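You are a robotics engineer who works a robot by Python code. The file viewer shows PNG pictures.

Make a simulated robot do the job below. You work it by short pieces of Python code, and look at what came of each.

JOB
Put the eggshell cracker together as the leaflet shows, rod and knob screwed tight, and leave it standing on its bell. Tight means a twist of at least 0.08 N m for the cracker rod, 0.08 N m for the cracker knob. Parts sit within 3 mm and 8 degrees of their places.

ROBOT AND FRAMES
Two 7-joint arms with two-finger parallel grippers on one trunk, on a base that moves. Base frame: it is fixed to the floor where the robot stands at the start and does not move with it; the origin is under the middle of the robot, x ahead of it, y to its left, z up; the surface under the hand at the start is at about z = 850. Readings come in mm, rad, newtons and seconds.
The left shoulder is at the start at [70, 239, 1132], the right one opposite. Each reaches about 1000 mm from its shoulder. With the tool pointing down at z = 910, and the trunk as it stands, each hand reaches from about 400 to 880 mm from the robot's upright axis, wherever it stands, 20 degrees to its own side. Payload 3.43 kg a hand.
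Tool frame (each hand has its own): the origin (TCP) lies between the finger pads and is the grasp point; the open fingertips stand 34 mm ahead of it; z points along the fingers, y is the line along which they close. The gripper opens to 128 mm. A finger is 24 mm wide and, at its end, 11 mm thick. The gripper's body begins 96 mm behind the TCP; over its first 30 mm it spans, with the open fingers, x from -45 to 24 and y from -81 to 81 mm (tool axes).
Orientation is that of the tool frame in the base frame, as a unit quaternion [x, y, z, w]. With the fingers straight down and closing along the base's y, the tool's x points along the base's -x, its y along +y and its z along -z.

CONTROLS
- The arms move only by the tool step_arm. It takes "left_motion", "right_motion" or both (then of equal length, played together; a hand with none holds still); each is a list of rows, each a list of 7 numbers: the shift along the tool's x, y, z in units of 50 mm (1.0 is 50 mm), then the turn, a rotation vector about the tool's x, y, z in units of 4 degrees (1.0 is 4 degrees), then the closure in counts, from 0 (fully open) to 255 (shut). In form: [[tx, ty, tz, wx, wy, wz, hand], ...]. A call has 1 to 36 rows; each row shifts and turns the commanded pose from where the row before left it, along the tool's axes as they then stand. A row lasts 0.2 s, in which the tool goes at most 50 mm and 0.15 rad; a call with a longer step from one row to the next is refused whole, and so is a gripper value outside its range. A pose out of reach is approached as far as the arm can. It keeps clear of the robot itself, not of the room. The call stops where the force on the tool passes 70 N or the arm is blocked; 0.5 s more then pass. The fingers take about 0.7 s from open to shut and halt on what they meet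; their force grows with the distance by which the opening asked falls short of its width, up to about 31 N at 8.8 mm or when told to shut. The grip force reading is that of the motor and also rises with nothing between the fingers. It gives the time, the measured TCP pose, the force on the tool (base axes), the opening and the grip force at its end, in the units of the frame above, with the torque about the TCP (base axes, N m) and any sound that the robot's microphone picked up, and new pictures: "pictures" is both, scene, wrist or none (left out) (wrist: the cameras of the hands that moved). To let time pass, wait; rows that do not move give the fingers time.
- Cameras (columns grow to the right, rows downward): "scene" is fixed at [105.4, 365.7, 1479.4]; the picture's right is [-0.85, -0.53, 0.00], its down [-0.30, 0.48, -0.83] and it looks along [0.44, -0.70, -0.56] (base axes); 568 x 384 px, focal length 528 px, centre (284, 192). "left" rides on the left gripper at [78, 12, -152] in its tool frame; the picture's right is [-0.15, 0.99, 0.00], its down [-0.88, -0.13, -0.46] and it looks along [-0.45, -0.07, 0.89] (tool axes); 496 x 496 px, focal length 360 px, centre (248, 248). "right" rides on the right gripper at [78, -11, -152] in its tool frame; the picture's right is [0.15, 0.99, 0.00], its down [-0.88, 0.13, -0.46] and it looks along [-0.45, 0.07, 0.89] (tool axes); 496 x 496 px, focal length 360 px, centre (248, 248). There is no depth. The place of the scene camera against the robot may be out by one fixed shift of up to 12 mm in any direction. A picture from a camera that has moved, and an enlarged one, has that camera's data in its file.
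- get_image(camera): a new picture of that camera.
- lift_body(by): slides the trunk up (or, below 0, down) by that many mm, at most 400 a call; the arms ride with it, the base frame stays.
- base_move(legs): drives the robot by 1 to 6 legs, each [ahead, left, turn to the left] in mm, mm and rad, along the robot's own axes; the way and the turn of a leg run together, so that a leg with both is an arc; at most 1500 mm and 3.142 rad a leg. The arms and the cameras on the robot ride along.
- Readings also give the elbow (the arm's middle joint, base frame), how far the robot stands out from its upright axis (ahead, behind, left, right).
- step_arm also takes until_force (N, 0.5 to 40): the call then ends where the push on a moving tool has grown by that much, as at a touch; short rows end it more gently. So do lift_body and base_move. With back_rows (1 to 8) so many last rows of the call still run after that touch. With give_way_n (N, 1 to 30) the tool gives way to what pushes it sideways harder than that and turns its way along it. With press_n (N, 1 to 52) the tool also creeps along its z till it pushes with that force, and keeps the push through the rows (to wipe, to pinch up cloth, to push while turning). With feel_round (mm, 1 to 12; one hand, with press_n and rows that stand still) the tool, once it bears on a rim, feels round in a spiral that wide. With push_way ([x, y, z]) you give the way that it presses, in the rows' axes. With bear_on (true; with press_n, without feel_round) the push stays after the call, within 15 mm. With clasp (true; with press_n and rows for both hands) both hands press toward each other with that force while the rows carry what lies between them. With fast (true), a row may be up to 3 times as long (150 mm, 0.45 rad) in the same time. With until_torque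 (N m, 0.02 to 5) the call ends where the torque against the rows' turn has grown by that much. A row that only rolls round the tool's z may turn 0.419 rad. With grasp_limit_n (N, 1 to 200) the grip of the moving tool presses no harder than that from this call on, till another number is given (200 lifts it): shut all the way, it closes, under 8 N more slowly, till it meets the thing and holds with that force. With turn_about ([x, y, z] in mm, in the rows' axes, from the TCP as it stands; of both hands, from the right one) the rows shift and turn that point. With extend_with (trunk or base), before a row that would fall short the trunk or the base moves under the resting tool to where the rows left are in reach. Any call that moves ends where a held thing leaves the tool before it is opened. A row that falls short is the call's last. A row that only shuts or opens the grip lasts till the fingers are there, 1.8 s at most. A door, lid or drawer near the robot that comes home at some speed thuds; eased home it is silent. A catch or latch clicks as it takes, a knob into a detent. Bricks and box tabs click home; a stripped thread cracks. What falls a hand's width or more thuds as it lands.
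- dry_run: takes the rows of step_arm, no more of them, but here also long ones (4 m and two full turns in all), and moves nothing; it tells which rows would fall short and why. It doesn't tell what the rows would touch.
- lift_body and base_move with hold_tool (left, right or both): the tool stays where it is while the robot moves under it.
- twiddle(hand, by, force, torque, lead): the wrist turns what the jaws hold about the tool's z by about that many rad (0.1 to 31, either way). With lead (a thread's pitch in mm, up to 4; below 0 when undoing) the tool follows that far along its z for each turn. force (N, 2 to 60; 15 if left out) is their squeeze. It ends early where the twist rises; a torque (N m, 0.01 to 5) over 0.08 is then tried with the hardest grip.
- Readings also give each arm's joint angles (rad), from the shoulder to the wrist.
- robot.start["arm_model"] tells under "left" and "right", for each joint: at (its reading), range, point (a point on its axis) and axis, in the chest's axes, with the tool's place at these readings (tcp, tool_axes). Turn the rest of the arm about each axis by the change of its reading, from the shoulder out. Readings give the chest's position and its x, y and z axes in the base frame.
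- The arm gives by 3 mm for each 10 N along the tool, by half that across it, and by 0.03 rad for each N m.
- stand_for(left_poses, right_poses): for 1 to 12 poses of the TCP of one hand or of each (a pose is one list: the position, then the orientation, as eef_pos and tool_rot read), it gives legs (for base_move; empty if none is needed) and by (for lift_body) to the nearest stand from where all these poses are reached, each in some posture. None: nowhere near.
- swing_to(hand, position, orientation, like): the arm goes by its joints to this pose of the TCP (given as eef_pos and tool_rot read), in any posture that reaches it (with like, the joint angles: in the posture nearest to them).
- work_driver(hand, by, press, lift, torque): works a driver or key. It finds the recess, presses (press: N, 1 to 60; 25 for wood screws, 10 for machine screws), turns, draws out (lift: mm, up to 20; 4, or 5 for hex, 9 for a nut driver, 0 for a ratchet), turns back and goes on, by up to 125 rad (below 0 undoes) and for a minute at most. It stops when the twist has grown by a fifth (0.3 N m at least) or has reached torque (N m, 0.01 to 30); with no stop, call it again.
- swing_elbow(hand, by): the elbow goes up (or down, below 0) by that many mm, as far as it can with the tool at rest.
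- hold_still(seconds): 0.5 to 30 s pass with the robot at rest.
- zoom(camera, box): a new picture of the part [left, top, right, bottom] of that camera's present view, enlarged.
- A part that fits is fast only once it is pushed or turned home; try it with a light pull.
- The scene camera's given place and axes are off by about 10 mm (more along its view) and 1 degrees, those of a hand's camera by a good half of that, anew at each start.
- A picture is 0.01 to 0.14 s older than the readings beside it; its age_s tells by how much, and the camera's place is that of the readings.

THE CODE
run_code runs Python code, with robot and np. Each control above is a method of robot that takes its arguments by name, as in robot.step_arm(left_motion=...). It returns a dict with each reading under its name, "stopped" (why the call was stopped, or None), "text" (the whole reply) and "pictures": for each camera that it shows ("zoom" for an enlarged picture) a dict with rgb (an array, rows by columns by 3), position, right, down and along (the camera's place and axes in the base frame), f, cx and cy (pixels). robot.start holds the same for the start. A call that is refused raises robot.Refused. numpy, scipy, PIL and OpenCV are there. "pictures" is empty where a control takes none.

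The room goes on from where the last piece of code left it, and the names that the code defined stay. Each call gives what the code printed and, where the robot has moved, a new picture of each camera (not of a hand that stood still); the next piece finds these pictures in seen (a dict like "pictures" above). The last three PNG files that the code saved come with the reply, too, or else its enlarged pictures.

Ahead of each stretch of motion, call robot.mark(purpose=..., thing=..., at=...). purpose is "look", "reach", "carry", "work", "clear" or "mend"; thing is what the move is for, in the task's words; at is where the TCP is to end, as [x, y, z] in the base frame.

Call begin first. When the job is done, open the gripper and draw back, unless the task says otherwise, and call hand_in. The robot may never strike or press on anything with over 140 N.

Request:
begin()

```text
The code runs in /workdir/runs/start0.
clock: 0.0
left_eef_pos: [441.7, -10.1, 1194.6]
left_tool_rot: [0.0, 1.0, 0.002, 0.0]
left_wrist_force: [0.3, -0.3, -0.1]
left_ft_torque: [0.0, -0.02, -0.02]
left_gripper_width: 127.9
left_grasp_force: 0.0
left_joint angles: [1.894, 0.195, -1.096, 1.787, -1.108, 1.991, -1.37]
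left_elbow: [467.2, 291.9, 1281.0]
right_eef_pos: [470.6, -468.8, 1123.0]
right_tool_rot: [0.0, 1.0, 0.001, -0.001]
right_wrist_force: [-0.5, 0.2, -0.6]
right_ft_torque: [-0.01, -0.01, 0.0]
right_gripper_width: 128.0
right_grasp_force: 0.0
right_joint angles: [-0.195, 2.182, 0.328, 1.873, 2.166, -1.473, 0.435]
right_elbow: [150.9, -585.6, 1375.8]
trunk travel left (down, up): [-612.0, 328.0]
robot x, y, heading: [-2.1, -1.5, 0.003]
stands out: [548.0, 299.0, 362.0, 673.0]
chest position: [3.2, -2.2, 1132.0]
chest axes: [[1.0, 0.0, -0.0034], [0.0, 1.0, 0.0017], [0.0034, -0.0017, 1.0]]
at 0 s; pictures: scene, right, left
```

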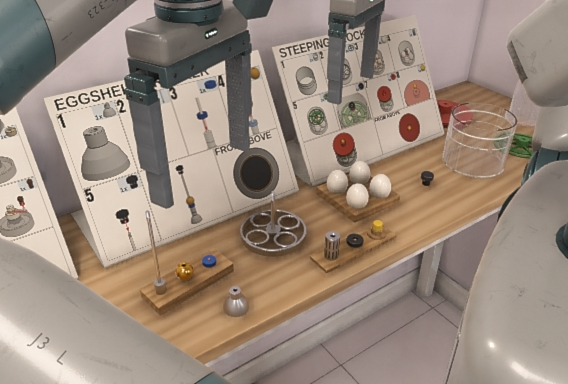

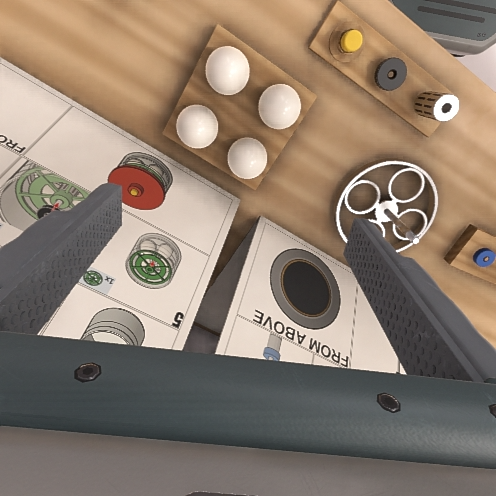

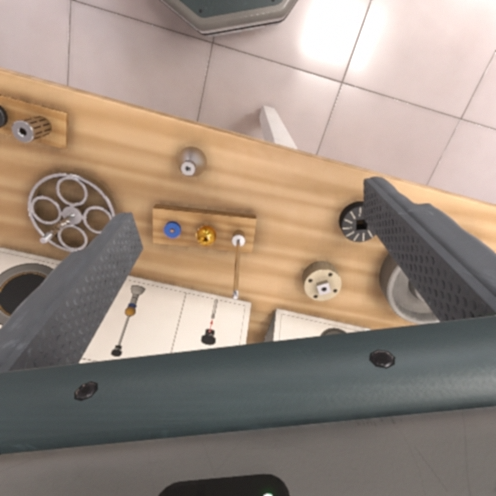

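```python
from PIL import Image
def save(p,name): Image.fromarray(p['rgb']).save(name)
print(robot.start.keys())
for k,p in robot.start['pictures'].items():
    print(k,{a:b for a,b in p.items() if a!='rgb'})
z=robot.zoom(camera='scene',box=[40,50,310,270]); save(z['pictures']['zoom'],'a.png')
print({a:b for a,b in z['pictures']['zoom'].items() if a!='rgb'}, z['pictures']['zoom']['rgb'].shape)
z=robot.zoom(camera='scene',box=[130,195,290,335]); save(z['pictures']['zoom'],'b.png')
z=robot.zoom(camera='left',box=[130,130,290,310]); save(z['pictures']['zoom'],'c.png')
print(robot.start['arm_model'])
```

```text
dict_keys(['stopped', 'text', 'clock', 'left_eef_pos', 'left_tool_rot', 'left_wrist_force', 'left_ft_torque', 'left_gripper_width', 'left_grasp_force', 'left_joint angles', 'left_elbow', 'right_eef_pos', 'right_tool_rot', 'right_wrist_force', 'right_ft_torque', 'right_gripper_width', 'right_grasp_force', 'right_joint angles', 'right_elbow', 'trunk travel left (down, up)', 'robot x, y, heading', 'stands out', 'chest position', 'chest axes', 'pictures', 'arm_model'])
scene {'position': array([ 105.4,  365.7, 1479.4]), 'right': array([-0.8484, -0.5294,  0.    ]), 'down': array([-0.2991,  0.4793, -0.8251]), 'along': array([ 0.4368, -0.7   , -0.565 ]), 'f': 527.5, 'cx': 284.0, 'cy': 192.0, 'age_s': 0.016}
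right {'position': array([ 391.3, -479.4, 1274.8]), 'right': array([-1.465e-01,  9.892e-01,  4.000e-04]), 'down': array([0.8808, 0.1302, 0.4551]), 'along': array([ 0.4501,  0.067 , -0.8904]), 'f': 359.5, 'cx': 248.0, 'cy': 248.0, 'age_s': 0.024}
left {'position': array([3.6540e+02, 1.0000e+00, 1.3463e+03]), 'right': array([0.1446, 0.9894, 0.0019]), 'down': array([ 0.8807, -0.1295,  0.4556]), 'along': array([ 0.4511, -0.0642, -0.8902]), 'f': 359.5, 'cx': 248.0, 'cy': 248.0, 'age_s': 0.04}
{'position': array([ 105.4,  365.7, 1479.4]), 'right': array([-0.8484, -0.5294,  0.    ]), 'down': array([-0.2991,  0.4793, -0.8251]), 'along': array([ 0.4368, -0.7   , -0.565 ]), 'f': 920.8, 'cx': 474.3, 'cy': 247.9, 'age_s': 0.016} (384, 568, 3)
{'left': {'at': [1.89333, 0.1946, -1.09659, 1.78792, -1.10916, 1.99212, -1.36991], 'range': [[-1.15192, 2.96706], [-0.40143, 2.56563], [-2.56563, 2.56563], [0.03491, 2.51327], [-2.86234, 2.86234], [-2.00713, 2.00713], [-3.00197, 3.00197]], 'point': [[66.2, 165.2, 0.3], [66.2, 241.4, 0.2], [185.7, 266.3, 40.5], [464.9, 296.0, 150.6], [474.9, 199.8, 208.2], [432.8, -4.7, 302.0], [433.2, -4.8, 247.0]], 'axis': [[0.0, -1.0, 0.0017], [-0.3202, 0.0016, 0.9474], [-0.9295, -0.194, -0.3138], [0.3685, -0.4493, -0.8138], [0.1837, 0.8934, -0.4101], [0.98, -0.1987, 0.0062], [-0.0058, 0.0024, 1.0]], 'slides': [False, False, False, False, False, False, False], 'tcp': [434.2, -5.2, 66.0], 'tool_axes': [[-1.0, -0.0008, -0.0058], [-0.0008, 1.0, -0.0024], [0.0058, -0.0024, -1.0]]}, 'right': {'at': [-0.1953, 2.18096, 0.32795, 1.87274, 2.1656, -1.47358, 0.43546], 'range': [[-1.15192, 2.96706], [-0.40143, 2.56563], [-2.56563, 2.56563], [0.03491, 2.51327], [-2.86234, 2.86234], [-2.00713, 2.00713], [-3.00197, 3.00197]], 'point': [[66.2, -161.4, 0.9], [66.2, -237.5, 1.0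], [80.2, -342.7, 73.5], [145.0, -582.2, 245.1], [255.2, -560.7, 253.5], [461.8, -464.6, 232.2], [462.1, -464.7, 177.2]], 'axis': [[0.0, -1.0, 0.0017], [-0.9816, 0.0003, 0.1908], [0.1093, -0.8185, 0.5639], [-0.1682, 0.5439, 0.8221], [0.9029, 0.4197, -0.0929], [0.4219, -0.9066, 0.0046], [0.0058, -0.0024, -1.0]], 'slides': [False, False, False, False, False, False, False], 'tcp': [463.2, -465.1, -3.8], 'tool_axes': [[-1.0, -0.0002, -0.0058], [-0.0002, 1.0, -0.0024], [0.0058, -0.0024, -1.0]]}}
at 0 s; pictures: a.png, b.png, c.png
```

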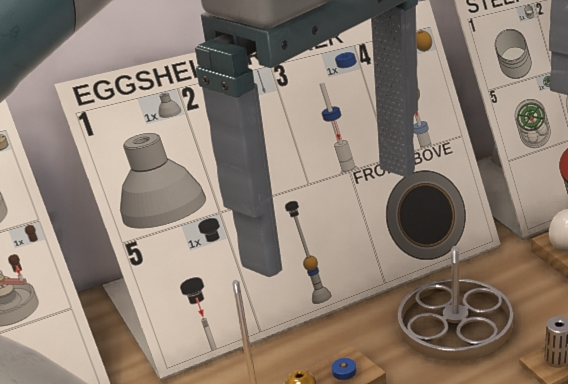

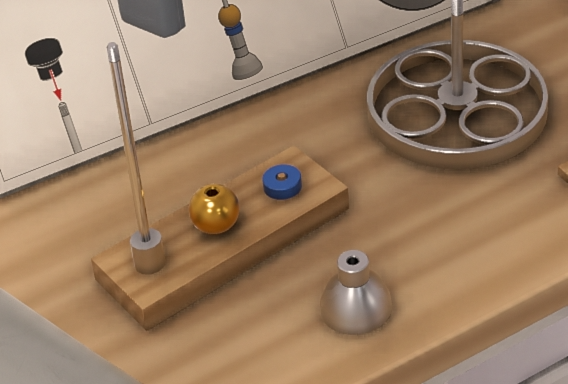

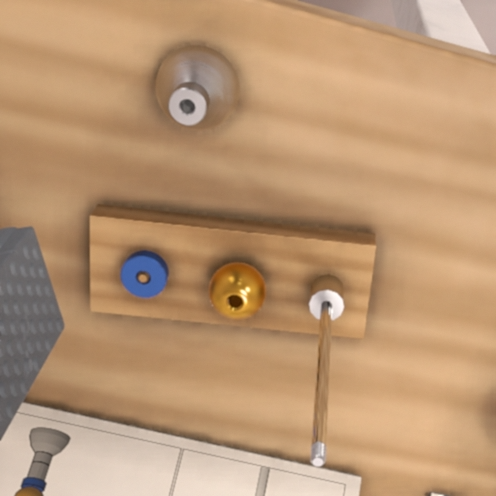

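```python
def zm(cam,box,name=None):
    p=robot.zoom(camera=cam,box=[int(b) for b in box])['pictures']['zoom']
    if name: save(p,name)
    return p
zm('scene',[100,55,200,150],'a.png');zm('scene',[170,50,280,160],'b.png');zm('scene',[60,150,220,260],'c.png')
```

```text
at 0 s; pictures: a.png, b.png, c.png
```

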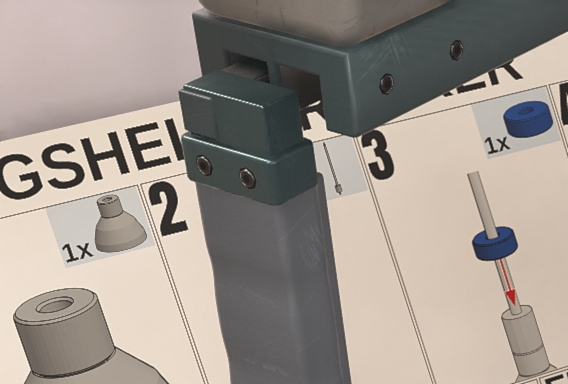

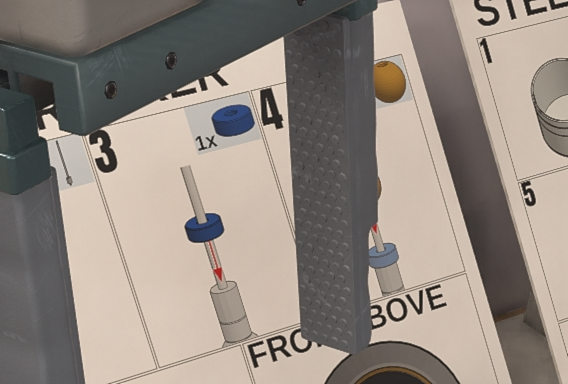

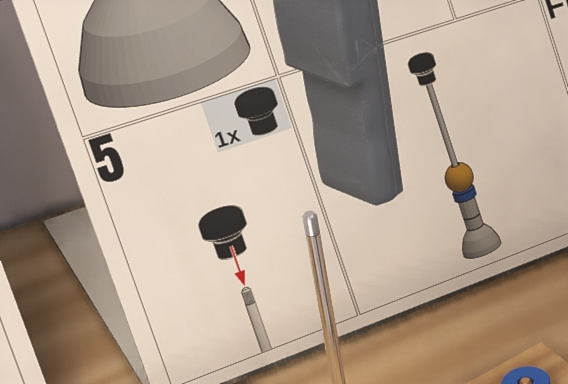

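```python
zm('scene',[380,145,475,210],'a.png');zm('scene',[300,205,410,280],'b.png');zm('left',[290,170,460,340],'c.png')
```

```text
at 0 s; pictures: a.png, b.png, c.png
```

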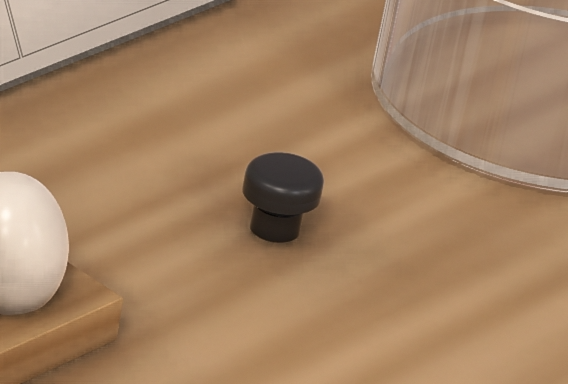

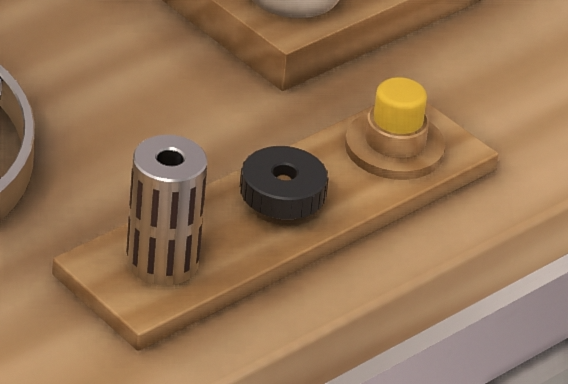

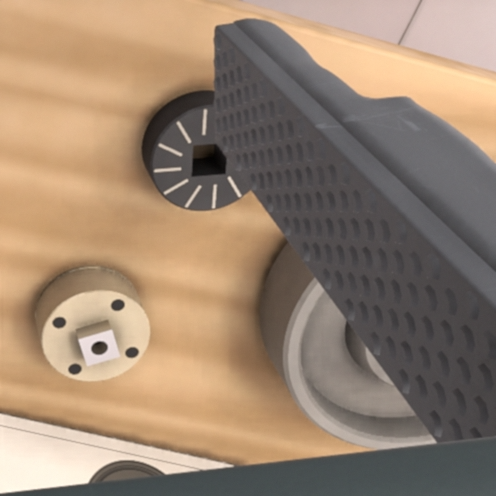

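```python
from scipy.spatial.transform import Rotation as Rot
import cv2
np.set_printoptions(precision=2,suppress=True,linewidth=150)
def ray(p,u,v):
    d=np.array(p['along'])+(u-p['cx'])/p['f']*np.array(p['right'])+(v-p['cy'])/p['f']*np.array(p['down'])
    return np.array(p['position'],float),d/np.linalg.norm(d)
def onz(p,u,v,z):
    o,d=ray(p,u,v); return o+d*(z-o[2])/d[2]
def tri(rs):
    A=np.zeros((3,3));b=np.zeros(3)
    for o,d in rs:
        M=np.eye(3)-np.outer(d,d);A+=M;b+=M@o
    x=np.linalg.solve(A,b)
    return x,[float(np.linalg.norm(np.cross(x-o,d))) for o,d in rs]
def proj(p,X):
    v=np.array(X,float)-p['position']; z=v@p['along']
    return np.array([p['cx']+p['f']*(v@p['right'])/z,p['cy']+p['f']*(v@p['down'])/z])
S0=zm('scene',[130,195,290,335]);L0=zm('left',[130,130,290,310])
for n,a,b in [('bell top',(353,261),(187,106)),('ring',(282,176),(143.5,278)),('ball hole',(212,192),(235,301)),('rod top',(112,45),(318,461)),('collar',(146,238),(326,305))]:
    print(n,tri([ray(S0,*a),ray(L0,*b)]))
P0=robot.start['pictures']
print('knob',onz(P0['scene'],426.5,183,850))
for n,a,b in [('yellow',(377,222),(351,41)),('disc',(355,238),(392,74)),('cyl',(332.5,236),(446,107)),('egg rack post',(273,192),(416,240))]:
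    print(n,tri([ray(P0['scene'],*a),ray(P0['right'],*b)]))
for uv in [(0,70),(250,135),(496,205)]: print(onz(P0['left'],*uv,850))
for uv in [(205,362),(497,208),(481,165),(360,205),(107,266),(300,203),(314,186),(443,137)]: print(onz(P0['scene'],*uv,850))
zm('scene',[195,275,275,329],'a.png');zm('scene',[135,245,235,312],'b.png');zm('left',[90,270,250,360],'c.png')
```

```text
bell top (array([472.02, -87.31, 902.1 ]), [3.1789359838439193, 3.1789359838439766])
ring (array([ 557.22, -130.35,  891.65]), [3.4981702048835013, 3.4981702048835848])
ball hole (array([569.72, -84.07, 907.83]), [3.977497277589093, 3.97749727758922])
rod top (array([ 583.13,  -41.67, 1034.4 ]), [3.7763952190844816, 3.776395219084438])
collar (array([582.48, -41.01, 899.64]), [4.05100360500002, 4.051003605000138])
knob [ 348.42 -606.74  850.  ]
yellow (array([ 363.29, -383.61,  882.49]), [6.048772781618804, 6.048772781618831])
disc (array([ 383.5 , -332.12,  871.06]), [5.181428860989999, 5.1814288609901205])
cyl (array([ 404.6 , -281.36,  901.15]), [5.208197299497227, 5.208197299497053])
egg rack post (array([ 529.19, -284.23,  944.9 ]), [4.981090770048469, 4.981090770048312])
[ 327.76 -302.27  850.  ]
[449.48  -7.64 850.  ]
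[599.78 334.45 850.  ]
[459.5   12.52 850.  ]
[ 196.23 -593.54  850.  ]
[ 268.26 -744.66  850.  ]
[ 435.72 -456.31  850.  ]
[733.66 -55.09 850.  ]
[ 543.05 -397.6   850.  ]
[ 549.4  -467.54  850.  ]
[ 384.32 -829.51  850.  ]
at 0 s; pictures: a.png, b.png, c.png
```

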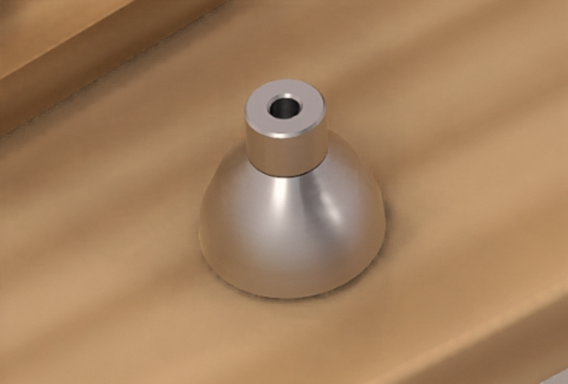

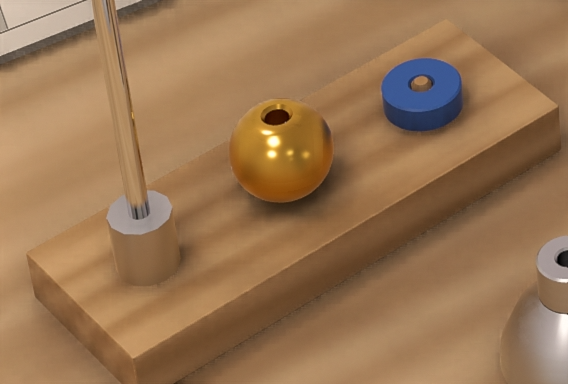

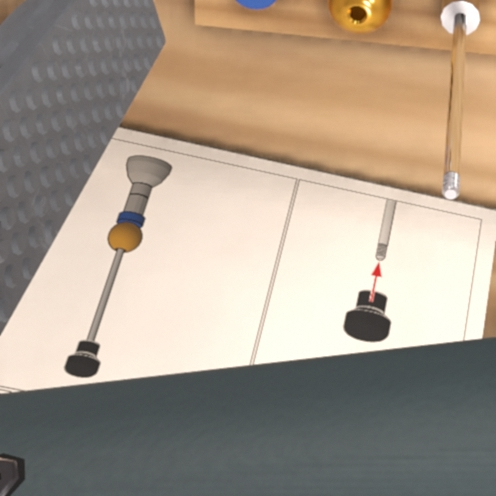

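```python
st=robot.start
def pose(r,h): return np.array(r[h+'_eef_pos'],float),Rot.from_quat(r[h+'_tool_rot'])
def cam_in_tool(p,r,h):
    t,R=pose(r,h); return R.inv().apply(p['position']-t),R.inv().apply(np.array([p['right'],p['down'],p['along']]))
np.set_printoptions(precision=4)
for h in ['left','right']: print(cam_in_tool(P0[h],st,h))
np.set_printoptions(precision=2)
def overlay(p,pts,name,scale=1,col=(255,0,0)):
    im=cv2.resize(p['rgb'].copy(),None,fx=scale,fy=scale,interpolation=cv2.INTER_CUBIC)
    for X in pts:
        u=proj(p,X)*scale-0.5
        cv2.drawMarker(im,(int(round(u[0])),int(round(u[1]))),col,cv2.MARKER_CROSS,9,1)
    Image.fromarray(im).save(name)
t,R=pose(st,'right')
fp=[t+R.apply([x,y,z]) for x in (-12,12) for y in (-64,64) for z in (34,0,-34)]
RA=zm('right',[70,165,153,248]);RB=zm('right',[320,200,403,283])
overlay(RA,fp,'a.png');overlay(RB,fp,'b.png');overlay(P0['right'],fp,'c.png',2)
```

```text
(array([  76.3   ,   11.7067, -151.6544]), array([[-0.1446,  0.9894,  0.0021],
       [-0.8807, -0.1277, -0.4561],
       [-0.4511, -0.0678,  0.8899]]))
(array([  79.6035,  -10.2965, -151.662 ]), array([[ 0.1465,  0.9892,  0.0019],
       [-0.8799,  0.1311, -0.4566],
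       [-0.4519,  0.0652,  0.8896]]))
at 0 s; pictures: a.png, b.png, c.png
```

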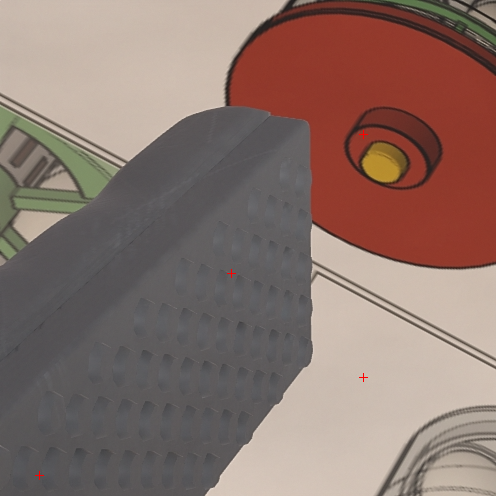

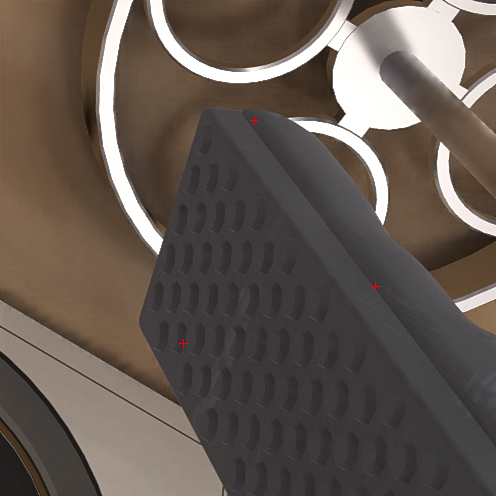

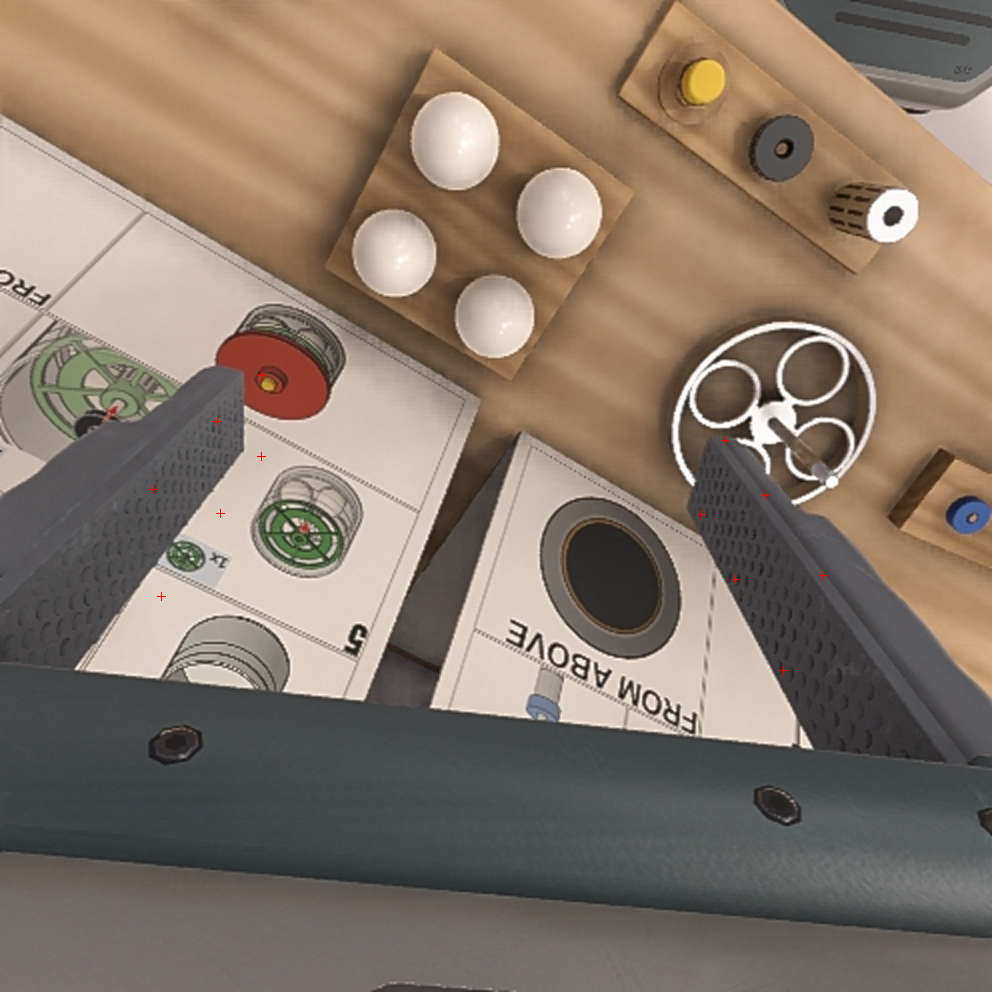

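```python
import time, pickle
def mosaic(cam,n=4):
    W,H=(568,384) if cam=='scene' else (496,496)
    big=np.zeros((H*n,W*n,3),np.uint8)
    for i in range(n):
        for j in range(n):
            p=zm(cam,[j*W//n,i*H//n,(j+1)*W//n,(i+1)*H//n])
            big[i*H:(i+1)*H,j*W:(j+1)*W]=p['rgb']
            if i==0 and j==0: q=dict(p)
    q['rgb']=big; return q
t0=time.time()
V={}
for c in ['scene','left','right']:
    V[c+'0']=mosaic(c); V[c+'0']['cam']=c
    if c!='scene': V[c+'0']['pose']=pose(st,c)
    print({a:b for a,b in V[c+'0'].items() if a!='rgb'})
    save(V[c+'0'],c+'.png')
print(time.time()-t0)
print(robot.get_image(camera='left')['text'])
```

```text
{'position': array([ 105.4,  365.7, 1479.4]), 'right': array([-0.85, -0.53,  0.  ]), 'down': array([-0.3 ,  0.48, -0.83]), 'along': array([ 0.44, -0.7 , -0.56]), 'f': 2110.1, 'cx': 1136.0, 'cy': 768.0, 'age_s': 0.016, 'cam': 'scene'}
{'position': array([ 365.4,    1. , 1346.3]), 'right': array([0.14, 0.99, 0.  ]), 'down': array([ 0.88, -0.13,  0.46]), 'along': array([ 0.45, -0.06, -0.89]), 'f': 1437.9, 'cx': 992.0, 'cy': 992.0, 'age_s': 0.04, 'cam': 'left', 'pose': (array([ 441.7,  -10.1, 1194.6]), Rotation.from_matrix(array([[-1.,  0.,  0.],
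                            [ 0.,  1.,  0.],
                            [ 0.,  0., -1.]])))}
{'position': array([ 391.3, -479.4, 1274.8]), 'right': array([-0.15,  0.99,  0.  ]), 'down': array([0.88, 0.13, 0.46]), 'along': array([ 0.45,  0.07, -0.89]), 'f': 1437.9, 'cx': 992.0, 'cy': 992.0, 'age_s': 0.024, 'cam': 'right', 'pose': (array([ 470.6, -468.8, 1123. ]), Rotation.from_matrix(array([[-1.,  0., -0.],
                            [-0.,  1.,  0.],
                            [ 0.,  0., -1.]])))}
27.11044192314148
taken
at 0 s; pictures: left.png, right.png
```

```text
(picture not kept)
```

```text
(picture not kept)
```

```python
from scipy.spatial.transform import Slerp
from scipy.optimize import least_squares
from scipy.interpolate import CubicSpline, PchipInterpolator
AM=st['arm_model']
print(st['left_tool_rot'],st['left_eef_pos'])
def fk(h,q):
    m=AM[h]; R=Rot.identity(); t=np.zeros(3); pts=[]
    for i in range(7):
        p=np.array(m['point'][i]);a=np.array(m['axis'][i]);a=a/np.linalg.norm(a)
        pts.append(R.apply(p)+t)
        Ri=Rot.from_rotvec(a*(q[i]-m['at'][i])); ti=p-Ri.apply(p)
        t=R.apply(ti)+t; R=R*Ri
    off=np.array([7,-4,1128.])
    return R.apply(m['tcp'])+t+off, R*Rot.from_matrix(np.array(m['tool_axes']).T), np.array(pts)+off
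def ik(h,p,R,q0,w=0.5):
    rg=np.array(AM[h]['range'])
    def f(q):
        a,B,_=fk(h,q); return np.r_[a-p,300*(B*R.inv()).as_rotvec(),w*(q-q0)]
    s=least_squares(f,np.clip(q0,rg[:,0]+1e-3,rg[:,1]-1e-3),bounds=(rg[:,0],rg[:,1]))
    return s.x,np.linalg.norm(s.fun[:6])
def ori(az,tilt):
    a=np.radians(az);t=np.radians(tilt)
    z=np.array([np.cos(a)*np.cos(t),np.sin(a)*np.cos(t),-np.sin(t)]);x=np.array([np.cos(a)*np.sin(t),np.sin(a)*np.sin(t),np.cos(t)])
    return Rot.from_matrix(np.array([x,np.cross(z,x),z]).T)
def cnt(w): return float(np.clip(255*(1-w/128.),0,255))
def rows_from(p0,R0,ps,Rs,gs):
    rows=[];p=np.array(p0,float);R=R0
    for q,Q,g in zip(ps,Rs,gs):
        rows.append([float(v) for v in np.r_[R.inv().apply(q-p)/50,np.degrees((R.inv()*Q).as_rotvec())/4,g]]);p=np.array(q,float);R=Q
    return rows
def ease(n):
    s=np.arange(1,n+1)/n; return s-0.75*np.sin(2*np.pi*s)/(2*np.pi)
def bez(cps,s):
    c=[np.array(x,float) for x in cps]
    while len(c)>1: c=[a*(1-s)+b*s for a,b in zip(c[:-1],c[1:])]
    return c[0]
def path(cps,R0,R1,n,g0,g1):
    u=np.linspace(0,1,200);P=np.array([bez(cps,x) for x in u]);L=np.r_[0,np.cumsum(np.linalg.norm(np.diff(P,axis=0),axis=1)+1e-9)];L/=L[-1]
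    s=ease(n);ps=[bez(cps,np.interp(x,L,u)) for x in s]
    rv=(R0.inv()*R1).as_rotvec()
    return ps,[R0*Rot.from_rotvec(rv*x) for x in s],[g1]*n if g0 is None else [g0+(g1-g0)*x for x in s]
pl,Rl=pose(st,'left')
for az in (-45,-60,-75):
    R1=ori(az,25); tgt=np.array([472,-87,880])-R1.apply([0,0,1])*np.array([20,20,0])
    ps,Rs,gs=path([pl,tgt-R1.apply([0,0,150])+[0,0,60],tgt],Rl,R1,24,None,100)
    q=np.array(AM['left']['at'])
    print(az)
    for i,(p,R) in enumerate(zip(ps,Rs)):
        q,e=ik('left',p,R,q)
        if i%4==3: print(q,round(e,1),fk('left',q)[2][[3,5]].ravel())
    print(robot.dry_run(left_motion=rows_from(pl,Rl,ps,Rs,gs))['text'])
k=1984/1932
for n,uv,z in [('black',(1400,870),865),('beige',(1255,1110),875),('bowl',(1640,1120),890),('leaf',(976,1180),855),('leaf',(497,1075),855),('edge',(770,474),855),('edge',(1235,600),855)]: print(n,onz(V['left0'],uv[0]*k,uv[1]*k,z))
```

```text
[0.0, 1.0, 0.002, 0.0] [441.7, -10.1, 1194.6]
-45
[ 1.85  0.25 -1.09  1.86 -1.1   1.9  -1.23] 0.0 [ 474.75  313.59 1260.57  440.61   11.9  1409.53]
[ 1.72  0.39 -1.08  2.09 -1.18  1.64 -0.86] 0.0 [ 472.89  375.4  1204.17  428.62   70.51 1343.64]
[ 1.43  0.58 -1.1   2.43 -1.61  1.3  -0.22] 0.0 [ 446.64  446.49 1090.83  386.2   136.62 1212.07]
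[ 0.41 -0.1  -0.35  2.51 -2.41  2.01 -0.41] 20.9 [ 273.14  182.77  751.86  360.88  131.93 1074.5 ]
[ 0.03 -0.33 -0.35  2.51 -2.86  1.72 -0.56] 6.2 [ 118.92   86.63  728.49  319.39   96.23 1000.7 ]
[ 0.02 -0.18 -0.44  2.48 -2.86  1.51 -0.3 ] 16.3 [114.58 145.89 710.46 318.05  92.34 975.25]
left hand would fall short: row 14, 15, 16, 17, 18, 19, 20, 21, 22, 23, 24 (row 14: joint 4 at its end (1 is at the shoulder); short by 12.0 mm and 0.087 rad; another posture of the arm reaches the last pose; with extend_with the robot looks for a place from which the rows are in reach)
-60
[ 1.85  0.25 -1.1   1.85 -1.1   1.91 -1.25] 0.0 [ 475.22  313.98 1258.89  446.01   12.49 1409.3 ]
[ 1.7   0.4  -1.09  2.04 -1.15  1.68 -0.96] 0.0 [ 473.35  377.27 1198.08  449.32   72.97 1343.67]
[ 1.41  0.61 -1.09  2.31 -1.45  1.3  -0.49] 0.0 [ 439.1   458.46 1085.53  430.51  145.91 1214.41]
[ 1.    0.64 -1.08  2.45 -2.07  1.09  0.06] 0.0 [ 385.91  471.05  948.75  391.95  158.86 1078.65]
[ 0.71  0.53 -1.03  2.44 -2.51  1.1   0.35] 0.0 [ 336.4   429.75  848.36  365.43  131.19 1004.55]
[ 0.6   0.47 -1.01  2.42 -2.67  1.1   0.43] 0.0 [312.06 404.72 812.7  355.94 113.92 979.71]
every row is in reach
-75
[ 1.84  0.24 -1.1   1.83 -1.1   1.93 -1.28] 0.0 [ 475.77  313.29 1257.59  451.75   12.01 1409.33]
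[ 1.69  0.39 -1.09  1.97 -1.13  1.73 -1.05] 0.0 [ 474.98  374.45 1194.2   470.79   71.48 1344.41]
[ 1.4   0.6  -1.09  2.17 -1.31  1.36 -0.73] 0.0 [ 441.02  454.73 1082.89  475.8   146.31 1217.21]
[ 1.07  0.68 -1.1   2.28 -1.71  1.   -0.33] 0.0 [ 389.77  482.6   972.51  450.57  168.44 1081.97]
[ 0.82  0.61 -1.06  2.3  -2.09  0.88  0.  ] 0.0 [ 353.06  460.03  890.09  423.59  150.22 1005.92]
[ 0.72  0.56 -1.03  2.29 -2.25  0.87  0.12] 0.0 [334.24 441.66 854.84 411.91 137.11 979.73]
every row is in reach
black [593.04 132.37 865.  ]
beige [684.94  71.83 875.  ]
bowl [701.2  217.31 890.  ]
leaf [716.7  -45.06 855.  ]
leaf [ 636.06 -232.01  855.  ]
edge [422.18 -72.51 855.  ]
edge [486.49  78.78 855.  ]
at 0 s; pictures: scene
```

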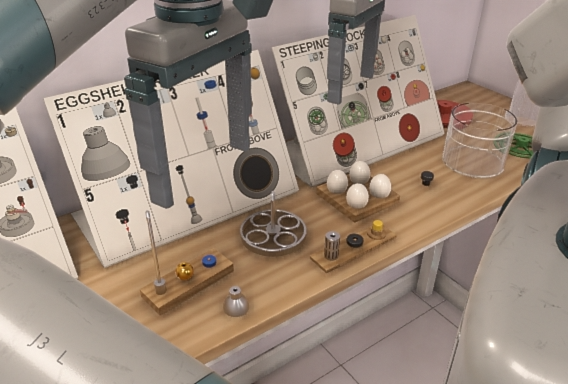

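```python
def down(yaw): return Rot.from_euler('z',yaw,degrees=True)*Rot.from_quat([0,1,0,0])
RL=ori(-78,25); zl=RL.apply([0,0,1])
tl=np.array([472,-87,886])-zl*np.array([20,20,0])-zl*55+[0,0,8]
n=22
rl=rows_from(pl,Rl,*path([pl,tl-zl*70+[0,0,80],tl],Rl,RL,n,0,cnt(72)))
pr,Rr=pose(st,'right'); tr=np.array([583,-42,1098.])
rr=rows_from(pr,Rr,*path([pr,[555,-130,1135],tr],Rr,down(35),n,0,cnt(32)))
d=robot.dry_run(left_motion=rl,right_motion=rr);print(d['text'])
if 'short' not in d['text']:
    robot.mark(purpose='reach',thing='cracker bell (left hand) and cracker rod (right hand)',at=tr.tolist())
    r=robot.step_arm(left_motion=rl,right_motion=rr);print(r['text']);print(tl,RL.as_quat(),tr,down(35).as_quat())
```

```text
right hand would fall short: row 15, 16, 17, 18, 19, 20, 21, 22 (row 15: joint 1, 2 at its end (1 is at the shoulder); short by 20.0 mm and 0.017 rad; another posture of the arm reaches the last pose; with extend_with the robot looks for a place from which the rows are in reach)
at 0 s; pictures: scene
```

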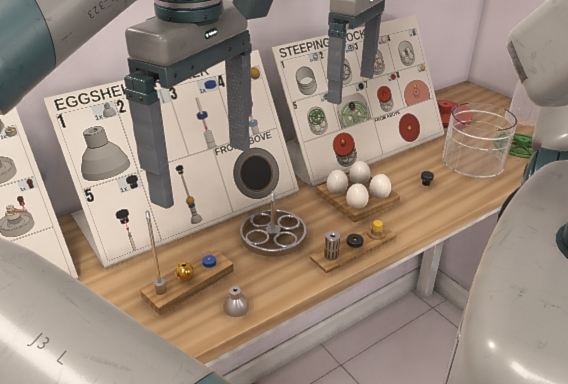

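```python
q0=np.array(AM['right']['at'])
ps,Rs,gs=path([pr,[555,-130,1135],tr],Rr,down(35),n,0,cnt(32))
q=q0.copy()
for i,(p,R) in enumerate(zip(ps,Rs)):
    q,e=ik('right',p,R,q)
    if i%2: print(p,q,round(e,1),fk('right',q)[2][3])
print()
for seed in ([2.0,0.2,-1.1,1.5,1.1,-1.9,1.2],[2.2,0.2,-1.5,1.5,1.5,-1.8,1.2],[2.4,0.2,-2.1,1.5,2.1,-1.5,1.2]):
    q1,e=ik('right',tr,down(35),np.array(seed));print('target',q1,e,fk('right',q1)[2][3])
    for s in np.linspace(0,1,9):
        a,B,pts=fk('right',q0+(q1-q0)*s);print('   ',a,B.apply([0,0,1]),pts[3])
# leaflet tops
for uv in [(45,97),(256,50),(272,47),(417,15)]:
    o,d=ray(P0['scene'],*uv); print([ (o+d*(z-o[2])/d[2]).round() for z in (1000,1030,1060)])
```

```text
[ 473.43 -457.44 1123.39] [-0.22  2.2   0.35  1.88  2.18 -1.46  0.44] 0.0 [ 159.4  -580.98 1377.87]
[ 478.47 -437.26 1124.03] [-0.25  2.23  0.38  1.89  2.2  -1.44  0.44] 0.0 [ 169.54 -571.8  1386.36]
[ 487.24 -402.24 1124.94] [-0.3   2.29  0.44  1.91  2.24 -1.39  0.45] 0.0 [ 187.94 -554.34 1400.25]
[ 500.14 -351.08 1125.77] [-0.37  2.38  0.51  1.92  2.28 -1.34  0.46] 0.0 [ 216.07 -525.56 1417.98]
[ 516.28 -287.62 1125.79] [-0.46  2.49  0.61  1.9   2.33 -1.29  0.45] 0.0 [ 251.67 -485.08 1434.66]
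[ 533.84 -219.65 1124.09] [-0.6   2.57  0.8   1.86  2.31 -1.31  0.5 ] 0.0 [ 299.62 -454.66 1425.49]
[ 550.52 -156.46 1120.12] [-0.93  2.57  1.28  1.79  2.11 -1.54  0.68] 0.0 [ 379.58 -448.2  1348.12]
[ 564.3  -105.88 1114.11] [-1.15  2.57  1.57  1.8   1.97 -1.65  0.73] 31.0 [ 416.46 -447.14 1285.5 ]
[ 574.    -71.75 1107.45] [-1.15  2.57  1.55  1.82  1.96 -1.57  0.7 ] 57.4 [ 417.4  -447.15 1283.39]
[ 579.72  -52.52 1101.95] [-1.15  2.57  1.54  1.83  1.95 -1.52  0.68] 72.3 [ 417.62 -447.16 1282.9 ]
[ 583.  -42. 1098.] [-1.15  2.57  1.53  1.84  1.95 -1.49  0.66] 80.5 [ 417.76 -447.17 1282.57]

target [ 1.68  0.28 -1.16  1.6   1.7  -2.01  0.75] 0.0006436293583182127 [ 489.05 -332.23 1187.96]
    [ 470.2 -469.1 1124.2] [ 0.01 -0.   -1.  ] [ 152.  -586.2 1373.1]
    [ 441.32 -532.46 1095.19] [ 0.06  0.15 -0.99] [  98.72 -638.54 1291.24]
    [ 436.03 -548.23 1041.13] [ 0.08  0.31 -0.95] [  89.15 -666.08 1192.94]
    [ 460.76 -516.54  988.29] [ 0.06  0.46 -0.89] [ 125.76 -667.01 1100.8 ]
    [ 505.88 -445.3   958.77] [-0.01  0.55 -0.84] [ 200.06 -641.32 1035.93]
    [ 553.14 -347.83  962.22] [-0.11  0.55 -0.83] [ 294.7  -590.88 1012.84]
    [ 585.67 -239.51  994.73] [-0.17  0.45 -0.88] [ 387.69 -519.17 1036.16]
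    [ 595.15 -134.3  1044.17] [-0.15  0.26 -0.96] [ 457.71 -431.04 1099.65]
    [ 583.  -42. 1098.] [ 0.  0. -1.] [ 489.05 -332.23 1187.96]
target [ 1.85  0.33 -1.42  1.6   1.85 -1.8   0.71] 0.000625389828006819 [ 471.57 -349.65 1248.39]
    [ 470.2 -469.1 1124.2] [ 0.01 -0.   -1.  ] [ 152.  -586.2 1373.1]
    [ 441.98 -531.23 1094.72] [ 0.07  0.17 -0.98] [  95.34 -637.97 1293.12]
    [ 439.75 -542.68 1040.66] [ 0.1   0.35 -0.93] [  85.39 -665.69 1196.29]
    [ 468.68 -504.27  990.51] [ 0.08  0.51 -0.86] [ 124.3  -667.58 1107.52]
    [ 515.88 -425.75  966.53] [ 0.01  0.6  -0.8 ] [ 201.84 -643.69 1049.57]
    [ 560.63 -323.19  975.49] [-0.1   0.6  -0.79] [ 298.11 -595.92 1037.21]
    [ 587.07 -214.99 1009.19] [-0.17  0.49 -0.85] [ 388.86 -527.72 1073.66]
    [ 591.85 -117.61 1053.25] [-0.15  0.28 -0.95] [ 451.7  -443.81 1150.11]
    [ 583.  -42. 1098.] [ 0. -0. -1.] [ 471.57 -349.65 1248.39]
target [ 2.17  0.3  -1.9   1.6   2.15 -1.45  0.55] 0.0007516001281270715 [ 423.25 -339.12 1358.32]
    [ 470.2 -469.1 1124.2] [ 0.01 -0.   -1.  ] [ 152.  -586.2 1373.1]
    [ 442.58 -528.18 1090.1 ] [ 0.09  0.22 -0.97] [  89.14 -639.27 1290.68]
    [ 447.8  -527.08 1033.09] [ 0.14  0.44 -0.88] [  81.97 -666.66 1190.46]
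    [ 486.25 -469.11  988.25] [ 0.11  0.63 -0.77] [ 131.13 -666.55 1104.74]
    [ 535.76 -370.13  977.13] [ 0.01  0.72 -0.69] [ 220.13 -639.52 1061.09]
    [ 570.79 -254.45  997.33] [-0.13  0.7  -0.7 ] [ 320.82 -588.31 1073.98]
    [ 581.61 -148.55 1030.59] [-0.21  0.56 -0.8 ] [ 402.36 -517.44 1141.04]
    [ 579.35  -74.04 1062.41] [-0.17  0.32 -0.93] [ 440.36 -432.42 1244.72]
    [ 583.  -42. 1098.] [ 0. -0. -1.] [ 423.25 -339.12 1358.32]
[array([1113., -263., 1000.]), array([1050., -224., 1030.]), array([ 987., -185., 1060.])]
[array([ 892., -754., 1000.]), array([ 842., -684., 1030.]), array([ 793., -614., 1060.])]
[array([ 868., -796., 1000.]), array([ 821., -724., 1030.]), array([ 773., -651., 1060.])]
[array([  643., -1289.,  1000.]), array([  610., -1185.,  1030.]), array([  576., -1082.,  1060.])]
at 0 s; pictures: none, as the robot has not moved
```

```python
for sh in ([0,240,0],[20,290,0]):
    sh=np.array(sh,float);print('shift',sh)
    q=q0.copy();pc,Rc=pr+sh,Rr
    for nm,p,R in [('rod+',[583,-42,1098],down(35)),('rod',[583,-42,1020],down(35)),('bell',[472,-87,1040],down(35)),('ring',[557,-130,915],down(35)),('bell+',[472,-87,1100],down(20)),('bell-',[472,-87,960],down(20)),('bell+',[472,-87,1100],down(20)),('knob',[348,-607,890],down(-20)),('bell+',[472,-87,1100],down(20))]:
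        ps,Rs,_=path([pc,p],Rc,R,8,None,0)
        for a,B in zip(ps,Rs): q,e=ik('right',a-sh,B,q)
        pc,Rc=np.array(p,float),R
        print(nm,q,round(e,1),fk('right',q)[2][3]+sh)
    for az in (-35,-50,-65):
        R1=ori(az,25); tgt=np.array([472,-87,884])-R1.apply([0,0,1])*np.array([20,20,0])
        ps,Rs,gs=path([pl+sh,tgt-R1.apply([0,0,120])+[0,0,60],tgt],Rl,R1,24,None,100)
        q=np.array(AM['left']['at']);em=0
        for i,(p,R) in enumerate(zip(ps,Rs)):
            q,e=ik('left',p-sh,R,q);em=max(e,em)
        print(az,q,round(em,1),(fk('left',q)[2][[3,5]]+sh).ravel())
print([onz(P0['left'],*uv,0) for uv in [(496,0),(300,0),(496,200)]])
```

```text
shift [  0. 240.   0.]
rod+ [-0.64  2.53  0.69  1.73  2.28 -1.29  0.07] 0.0 [ 310.59 -229.33 1405.31]
rod [-0.74  2.52  0.64  1.82  2.18 -1.14  0.13] 0.0 [ 333.46 -233.81 1379.81]
bell [-0.48  2.32  0.53  2.14  2.12 -1.18  0.22] 0.0 [ 237.02 -303.37 1387.16]
ring [-0.81  2.34  0.5   1.91  1.96 -1.    0.1 ] 0.0 [ 318.02 -296.73 1322.68]
bell+ [-0.37  2.36  0.53  2.06  2.25 -1.28  0.39] 0.0 [ 213.38 -290.31 1414.57]
bell- [-0.59  2.36  0.43  2.2   1.97 -0.98  0.56] 0.0 [ 271.69 -293.99 1373.25]
bell+ [-0.37  2.36  0.54  2.06  2.24 -1.28  0.4 ] 0.0 [ 213.72 -291.12 1413.58]
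knob [ 0.23  1.81 -0.66  1.23  1.95 -1.26 -0.16] 0.0 [  79.43 -422.21 1216.04]
bell+ [-0.3   2.47  0.38  2.06  2.34 -1.16  0.29] 0.0 [ 202.48 -257.03 1449.32]
-35 [ 1.53 -0.34 -1.96  1.91 -2.86  1.52  1.92] 0.0 [ 465.69  304.92 1100.36  281.9    46.13  983.62]
-50 [ 1.89 -0.4  -2.18  1.96 -2.86  1.14  2.25] 14.8 [ 442.9   285.59 1233.52  318.41   80.45  995.19]
-65 [ 0.78 -0.05 -1.26  1.96 -2.83  1.09  0.53] 0.0 [382.33 426.52 834.2  373.89 123.28 983.7 ]
shift [ 20. 290.   0.]
rod+ [-0.58  2.43  0.63  1.77  2.23 -1.32  0.02] 0.0 [ 299.99 -216.14 1396.99]
rod [-0.68  2.41  0.59  1.86  2.14 -1.17  0.08] 0.0 [ 321.58 -222.77 1371.62]
bell [-0.38  2.19  0.46  2.15  2.06 -1.27  0.15] 0.0 [ 216.54 -292.07 1360.1 ]
ring [-0.75  2.22  0.44  1.92  1.92 -1.05  0.03] 0.0 [ 299.63 -282.89 1308.37]
bell+ [-0.28  2.24  0.46  2.07  2.19 -1.36  0.34] 0.0 [ 197.47 -277.31 1388.97]
bell- [-0.51  2.2   0.36  2.22  1.91 -1.08  0.48] 0.0 [ 246.17 -289.99 1344.95]
bell+ [-0.28  2.24  0.46  2.07  2.19 -1.36  0.34] 0.0 [ 197.79 -278.07 1387.9 ]
knob [ 0.29  1.72 -0.63  1.    1.87 -1.38 -0.31] 0.0 [ 105.29 -377.89 1180.55]
bell+ [-0.21  2.37  0.29  2.07  2.28 -1.22  0.23] 0.0 [ 187.2  -243.33 1430.02]
-35 [ 1.43 -0.4  -1.87  1.8  -2.86  1.52  1.78] 12.6 [ 470.46  331.17 1067.02  290.99   54.47  992.18]
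-50 [ 1.71 -0.4  -2.06  1.86 -2.86  1.18  2.01] 5.5 [ 474.68  333.46 1165.99  323.01   88.36  989.08]
-65 [ 0.91 -0.13 -1.4   1.86 -2.86  1.06  0.72] 4.9 [429.4  438.96 875.74 378.16 123.72 986.98]
[array([301.96, 792.85,   0.  ]), array([213.88, 189.1 ,   0.  ]), array([979.58, 902.05,   0.  ])]
at 0 s; pictures: none, as the robot has not moved
```

```python
for sh in ([0,250,0],[0,270,0]):
    sh=np.array(sh,float);print('shift',sh)
    for az,ti in ((-70,25),(-78,25),(-85,25),(-92,25),(-70,30),(-80,30)):
        R1=ori(az,ti); tgt=np.array([472,-87,884])-R1.apply([0,0,1])*np.array([20,20,0])
        ps,Rs,gs=path([pl+sh,tgt-R1.apply([0,0,120])+[0,0,60],tgt],Rl,R1,24,None,100)
        q=np.array(AM['left']['at']);em=0
        for i,(p,R) in enumerate(zip(ps,Rs)):
            q,e=ik('left',p-sh,R,q);em=max(e,em)
        print(az,ti,q,round(em,1),(fk('left',q)[2][[3,5]]+sh).ravel(),robot.dry_run(left_motion=rows_from(pl+sh,Rl,ps,Rs,gs))['text'])
    print(robot.dry_run(right_motion=rows_from(pr+sh,Rr,*path([pr+sh,tr],Rr,down(35),12,0,cnt(32))))['text'])
```

```text
shift [  0. 250.   0.]
-70 25 [ 0.8  -0.04 -1.24  1.91 -2.71  1.02  0.43] 0.0 [388.58 437.49 840.74 392.59 131.02 983.71] every row is in reach
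-78 25 [ 0.85 -0.01 -1.23  1.86 -2.49  0.92  0.25] 0.0 [402.05 451.55 854.05 423.71 139.95 983.72] every row is in reach
-85 25 [ 0.9   0.01 -1.24  1.8  -2.28  0.83  0.08] 0.0 [416.88 461.33 871.7  451.74 144.14 983.73] every row is in reach
-92 25 [ 0.96  0.03 -1.26  1.73 -2.03  0.77 -0.14] 0.0 [431.53 466.77 892.06 480.07 144.88 983.75] every row is in reach
-70 30 [ 0.91 -0.05 -1.3   1.9  -2.65  1.08  0.51] 0.0 [ 415.66  433.92  874.33  396.11  121.34 1001.96] every row is in reach
-80 30 [ 0.95 -0.01 -1.28  1.84 -2.4   0.95  0.28] 0.0 [ 427.87  449.93  888.63  433.45  131.34 1001.98] every row is in reach
every row is in reach
shift [  0. 270.   0.]
-70 25 [ 0.81 -0.08 -1.26  1.86 -2.73  1.01  0.44] 0.0 [389.71 439.75 845.65 392.59 131.02 983.71] every row is in reach
-78 25 [ 0.86 -0.05 -1.24  1.81 -2.51  0.9   0.26] 0.0 [403.17 453.4  858.4  423.71 139.95 983.72] every row is in reach
-85 25 [ 0.91 -0.03 -1.25  1.75 -2.29  0.82  0.08] 0.0 [418.02 462.87 875.8  451.74 144.14 983.73] every row is in reach
-92 25 [ 0.97 -0.02 -1.27  1.68 -2.03  0.76 -0.14] 0.0 [432.61 468.06 896.11 480.07 144.88 983.75] every row is in reach
-70 30 [ 0.92 -0.09 -1.31  1.85 -2.66  1.06  0.52] 0.0 [ 416.31  436.01  879.67  396.11  121.34 1001.96] every row is in reach
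-80 30 [ 0.96 -0.06 -1.29  1.78 -2.4   0.93  0.28] 0.0 [ 428.62  451.59  893.37  433.45  131.34 1001.98] every row is in reach
every row is in reach
at 0 s; pictures: scene
```

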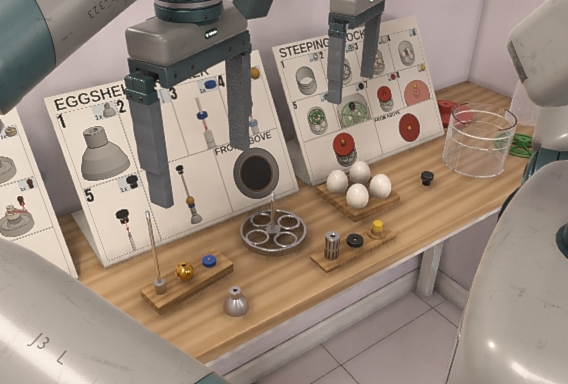

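```python
robot.mark(purpose='reach',thing='cracker rod',at=[470,-209,1123])
r=robot.base_move(legs=[[0,260,0]]);print(r['text'])
def snap(tag,cams=('left','right','scene')):
    for c in cams:
        v=mosaic(c); v['cam']=c
        if c!='scene':
            v['pose']=pose(r,c); v['w']=r[c+'_gripper_width']; print(c,cam_in_tool(v,r,c)[0])
        V[c+tag]=v
snap('1')
print({a:b for a,b in V['scene1'].items() if a!='rgb'})
def show(key,name,box=None,size=1000):
    im=V[key]['rgb']
    if box is not None: im=im[box[1]:box[3],box[0]:box[2]]
    s=size/im.shape[1]
    Image.fromarray(cv2.resize(im,None,fx=s,fy=s,interpolation=cv2.INTER_AREA if s<1 else cv2.INTER_CUBIC)).save(name)
show('scene1','a.png',size=1136)
```

```text
clock: 6.1
left_eef_pos: [443.4, 209.3, 1194.9]
left_tool_rot: [0.005, 1.0, 0.001, -0.002]
left_wrist_force: [-1.1, -0.3, 0.2]
left_ft_torque: [-0.03, -0.01, 0.01]
left_gripper_width: 127.9
left_grasp_force: 0.1
left_joint angles: [1.894, 0.195, -1.096, 1.787, -1.108, 1.993, -1.372]
left_elbow: [473.5, 512.5, 1282.9]
right_eef_pos: [467.4, -250.1, 1122.6]
right_tool_rot: [0.004, 1.0, 0.001, -0.001]
right_wrist_force: [0.1, -0.9, 0.4]
right_ft_torque: [-0.01, 0.01, -0.01]
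right_gripper_width: 128.0
right_grasp_force: 0.1
right_joint angles: [-0.195, 2.182, 0.328, 1.871, 2.168, -1.475, 0.435]
right_elbow: [146.4, -363.4, 1376.3]
trunk travel left (down, up): [-612.0, 328.0]
robot x, y, heading: [-1.0, 220.8, -0.012]
stands out: [548.0, 299.0, 362.0, 673.0]
chest position: [3.6, 220.7, 1130.2]
chest axes: [[1.0, -0.0087, -0.0034], [0.0087, 1.0, 0.0017], [0.0033, -0.0017, 1.0]]
stops so far: 1
stopped in leg 1: the robot was blocked (the scanner: something stands in the base's way); the commanded pose is now the measured one
left [  77.62   11.13 -150.77]
right [  78.82  -11.12 -153.66]
{'position': array([ 105.4,  365.7, 1479.4]), 'right': array([-0.85, -0.53,  0.  ]), 'down': array([-0.3 ,  0.48, -0.83]), 'along': array([ 0.44, -0.7 , -0.56]), 'f': 2110.1, 'cx': 1136.0, 'cy': 768.0, 'age_s': 0.036, 'cam': 'scene'}
at 6 s; pictures: scene, right, left, a.png
```

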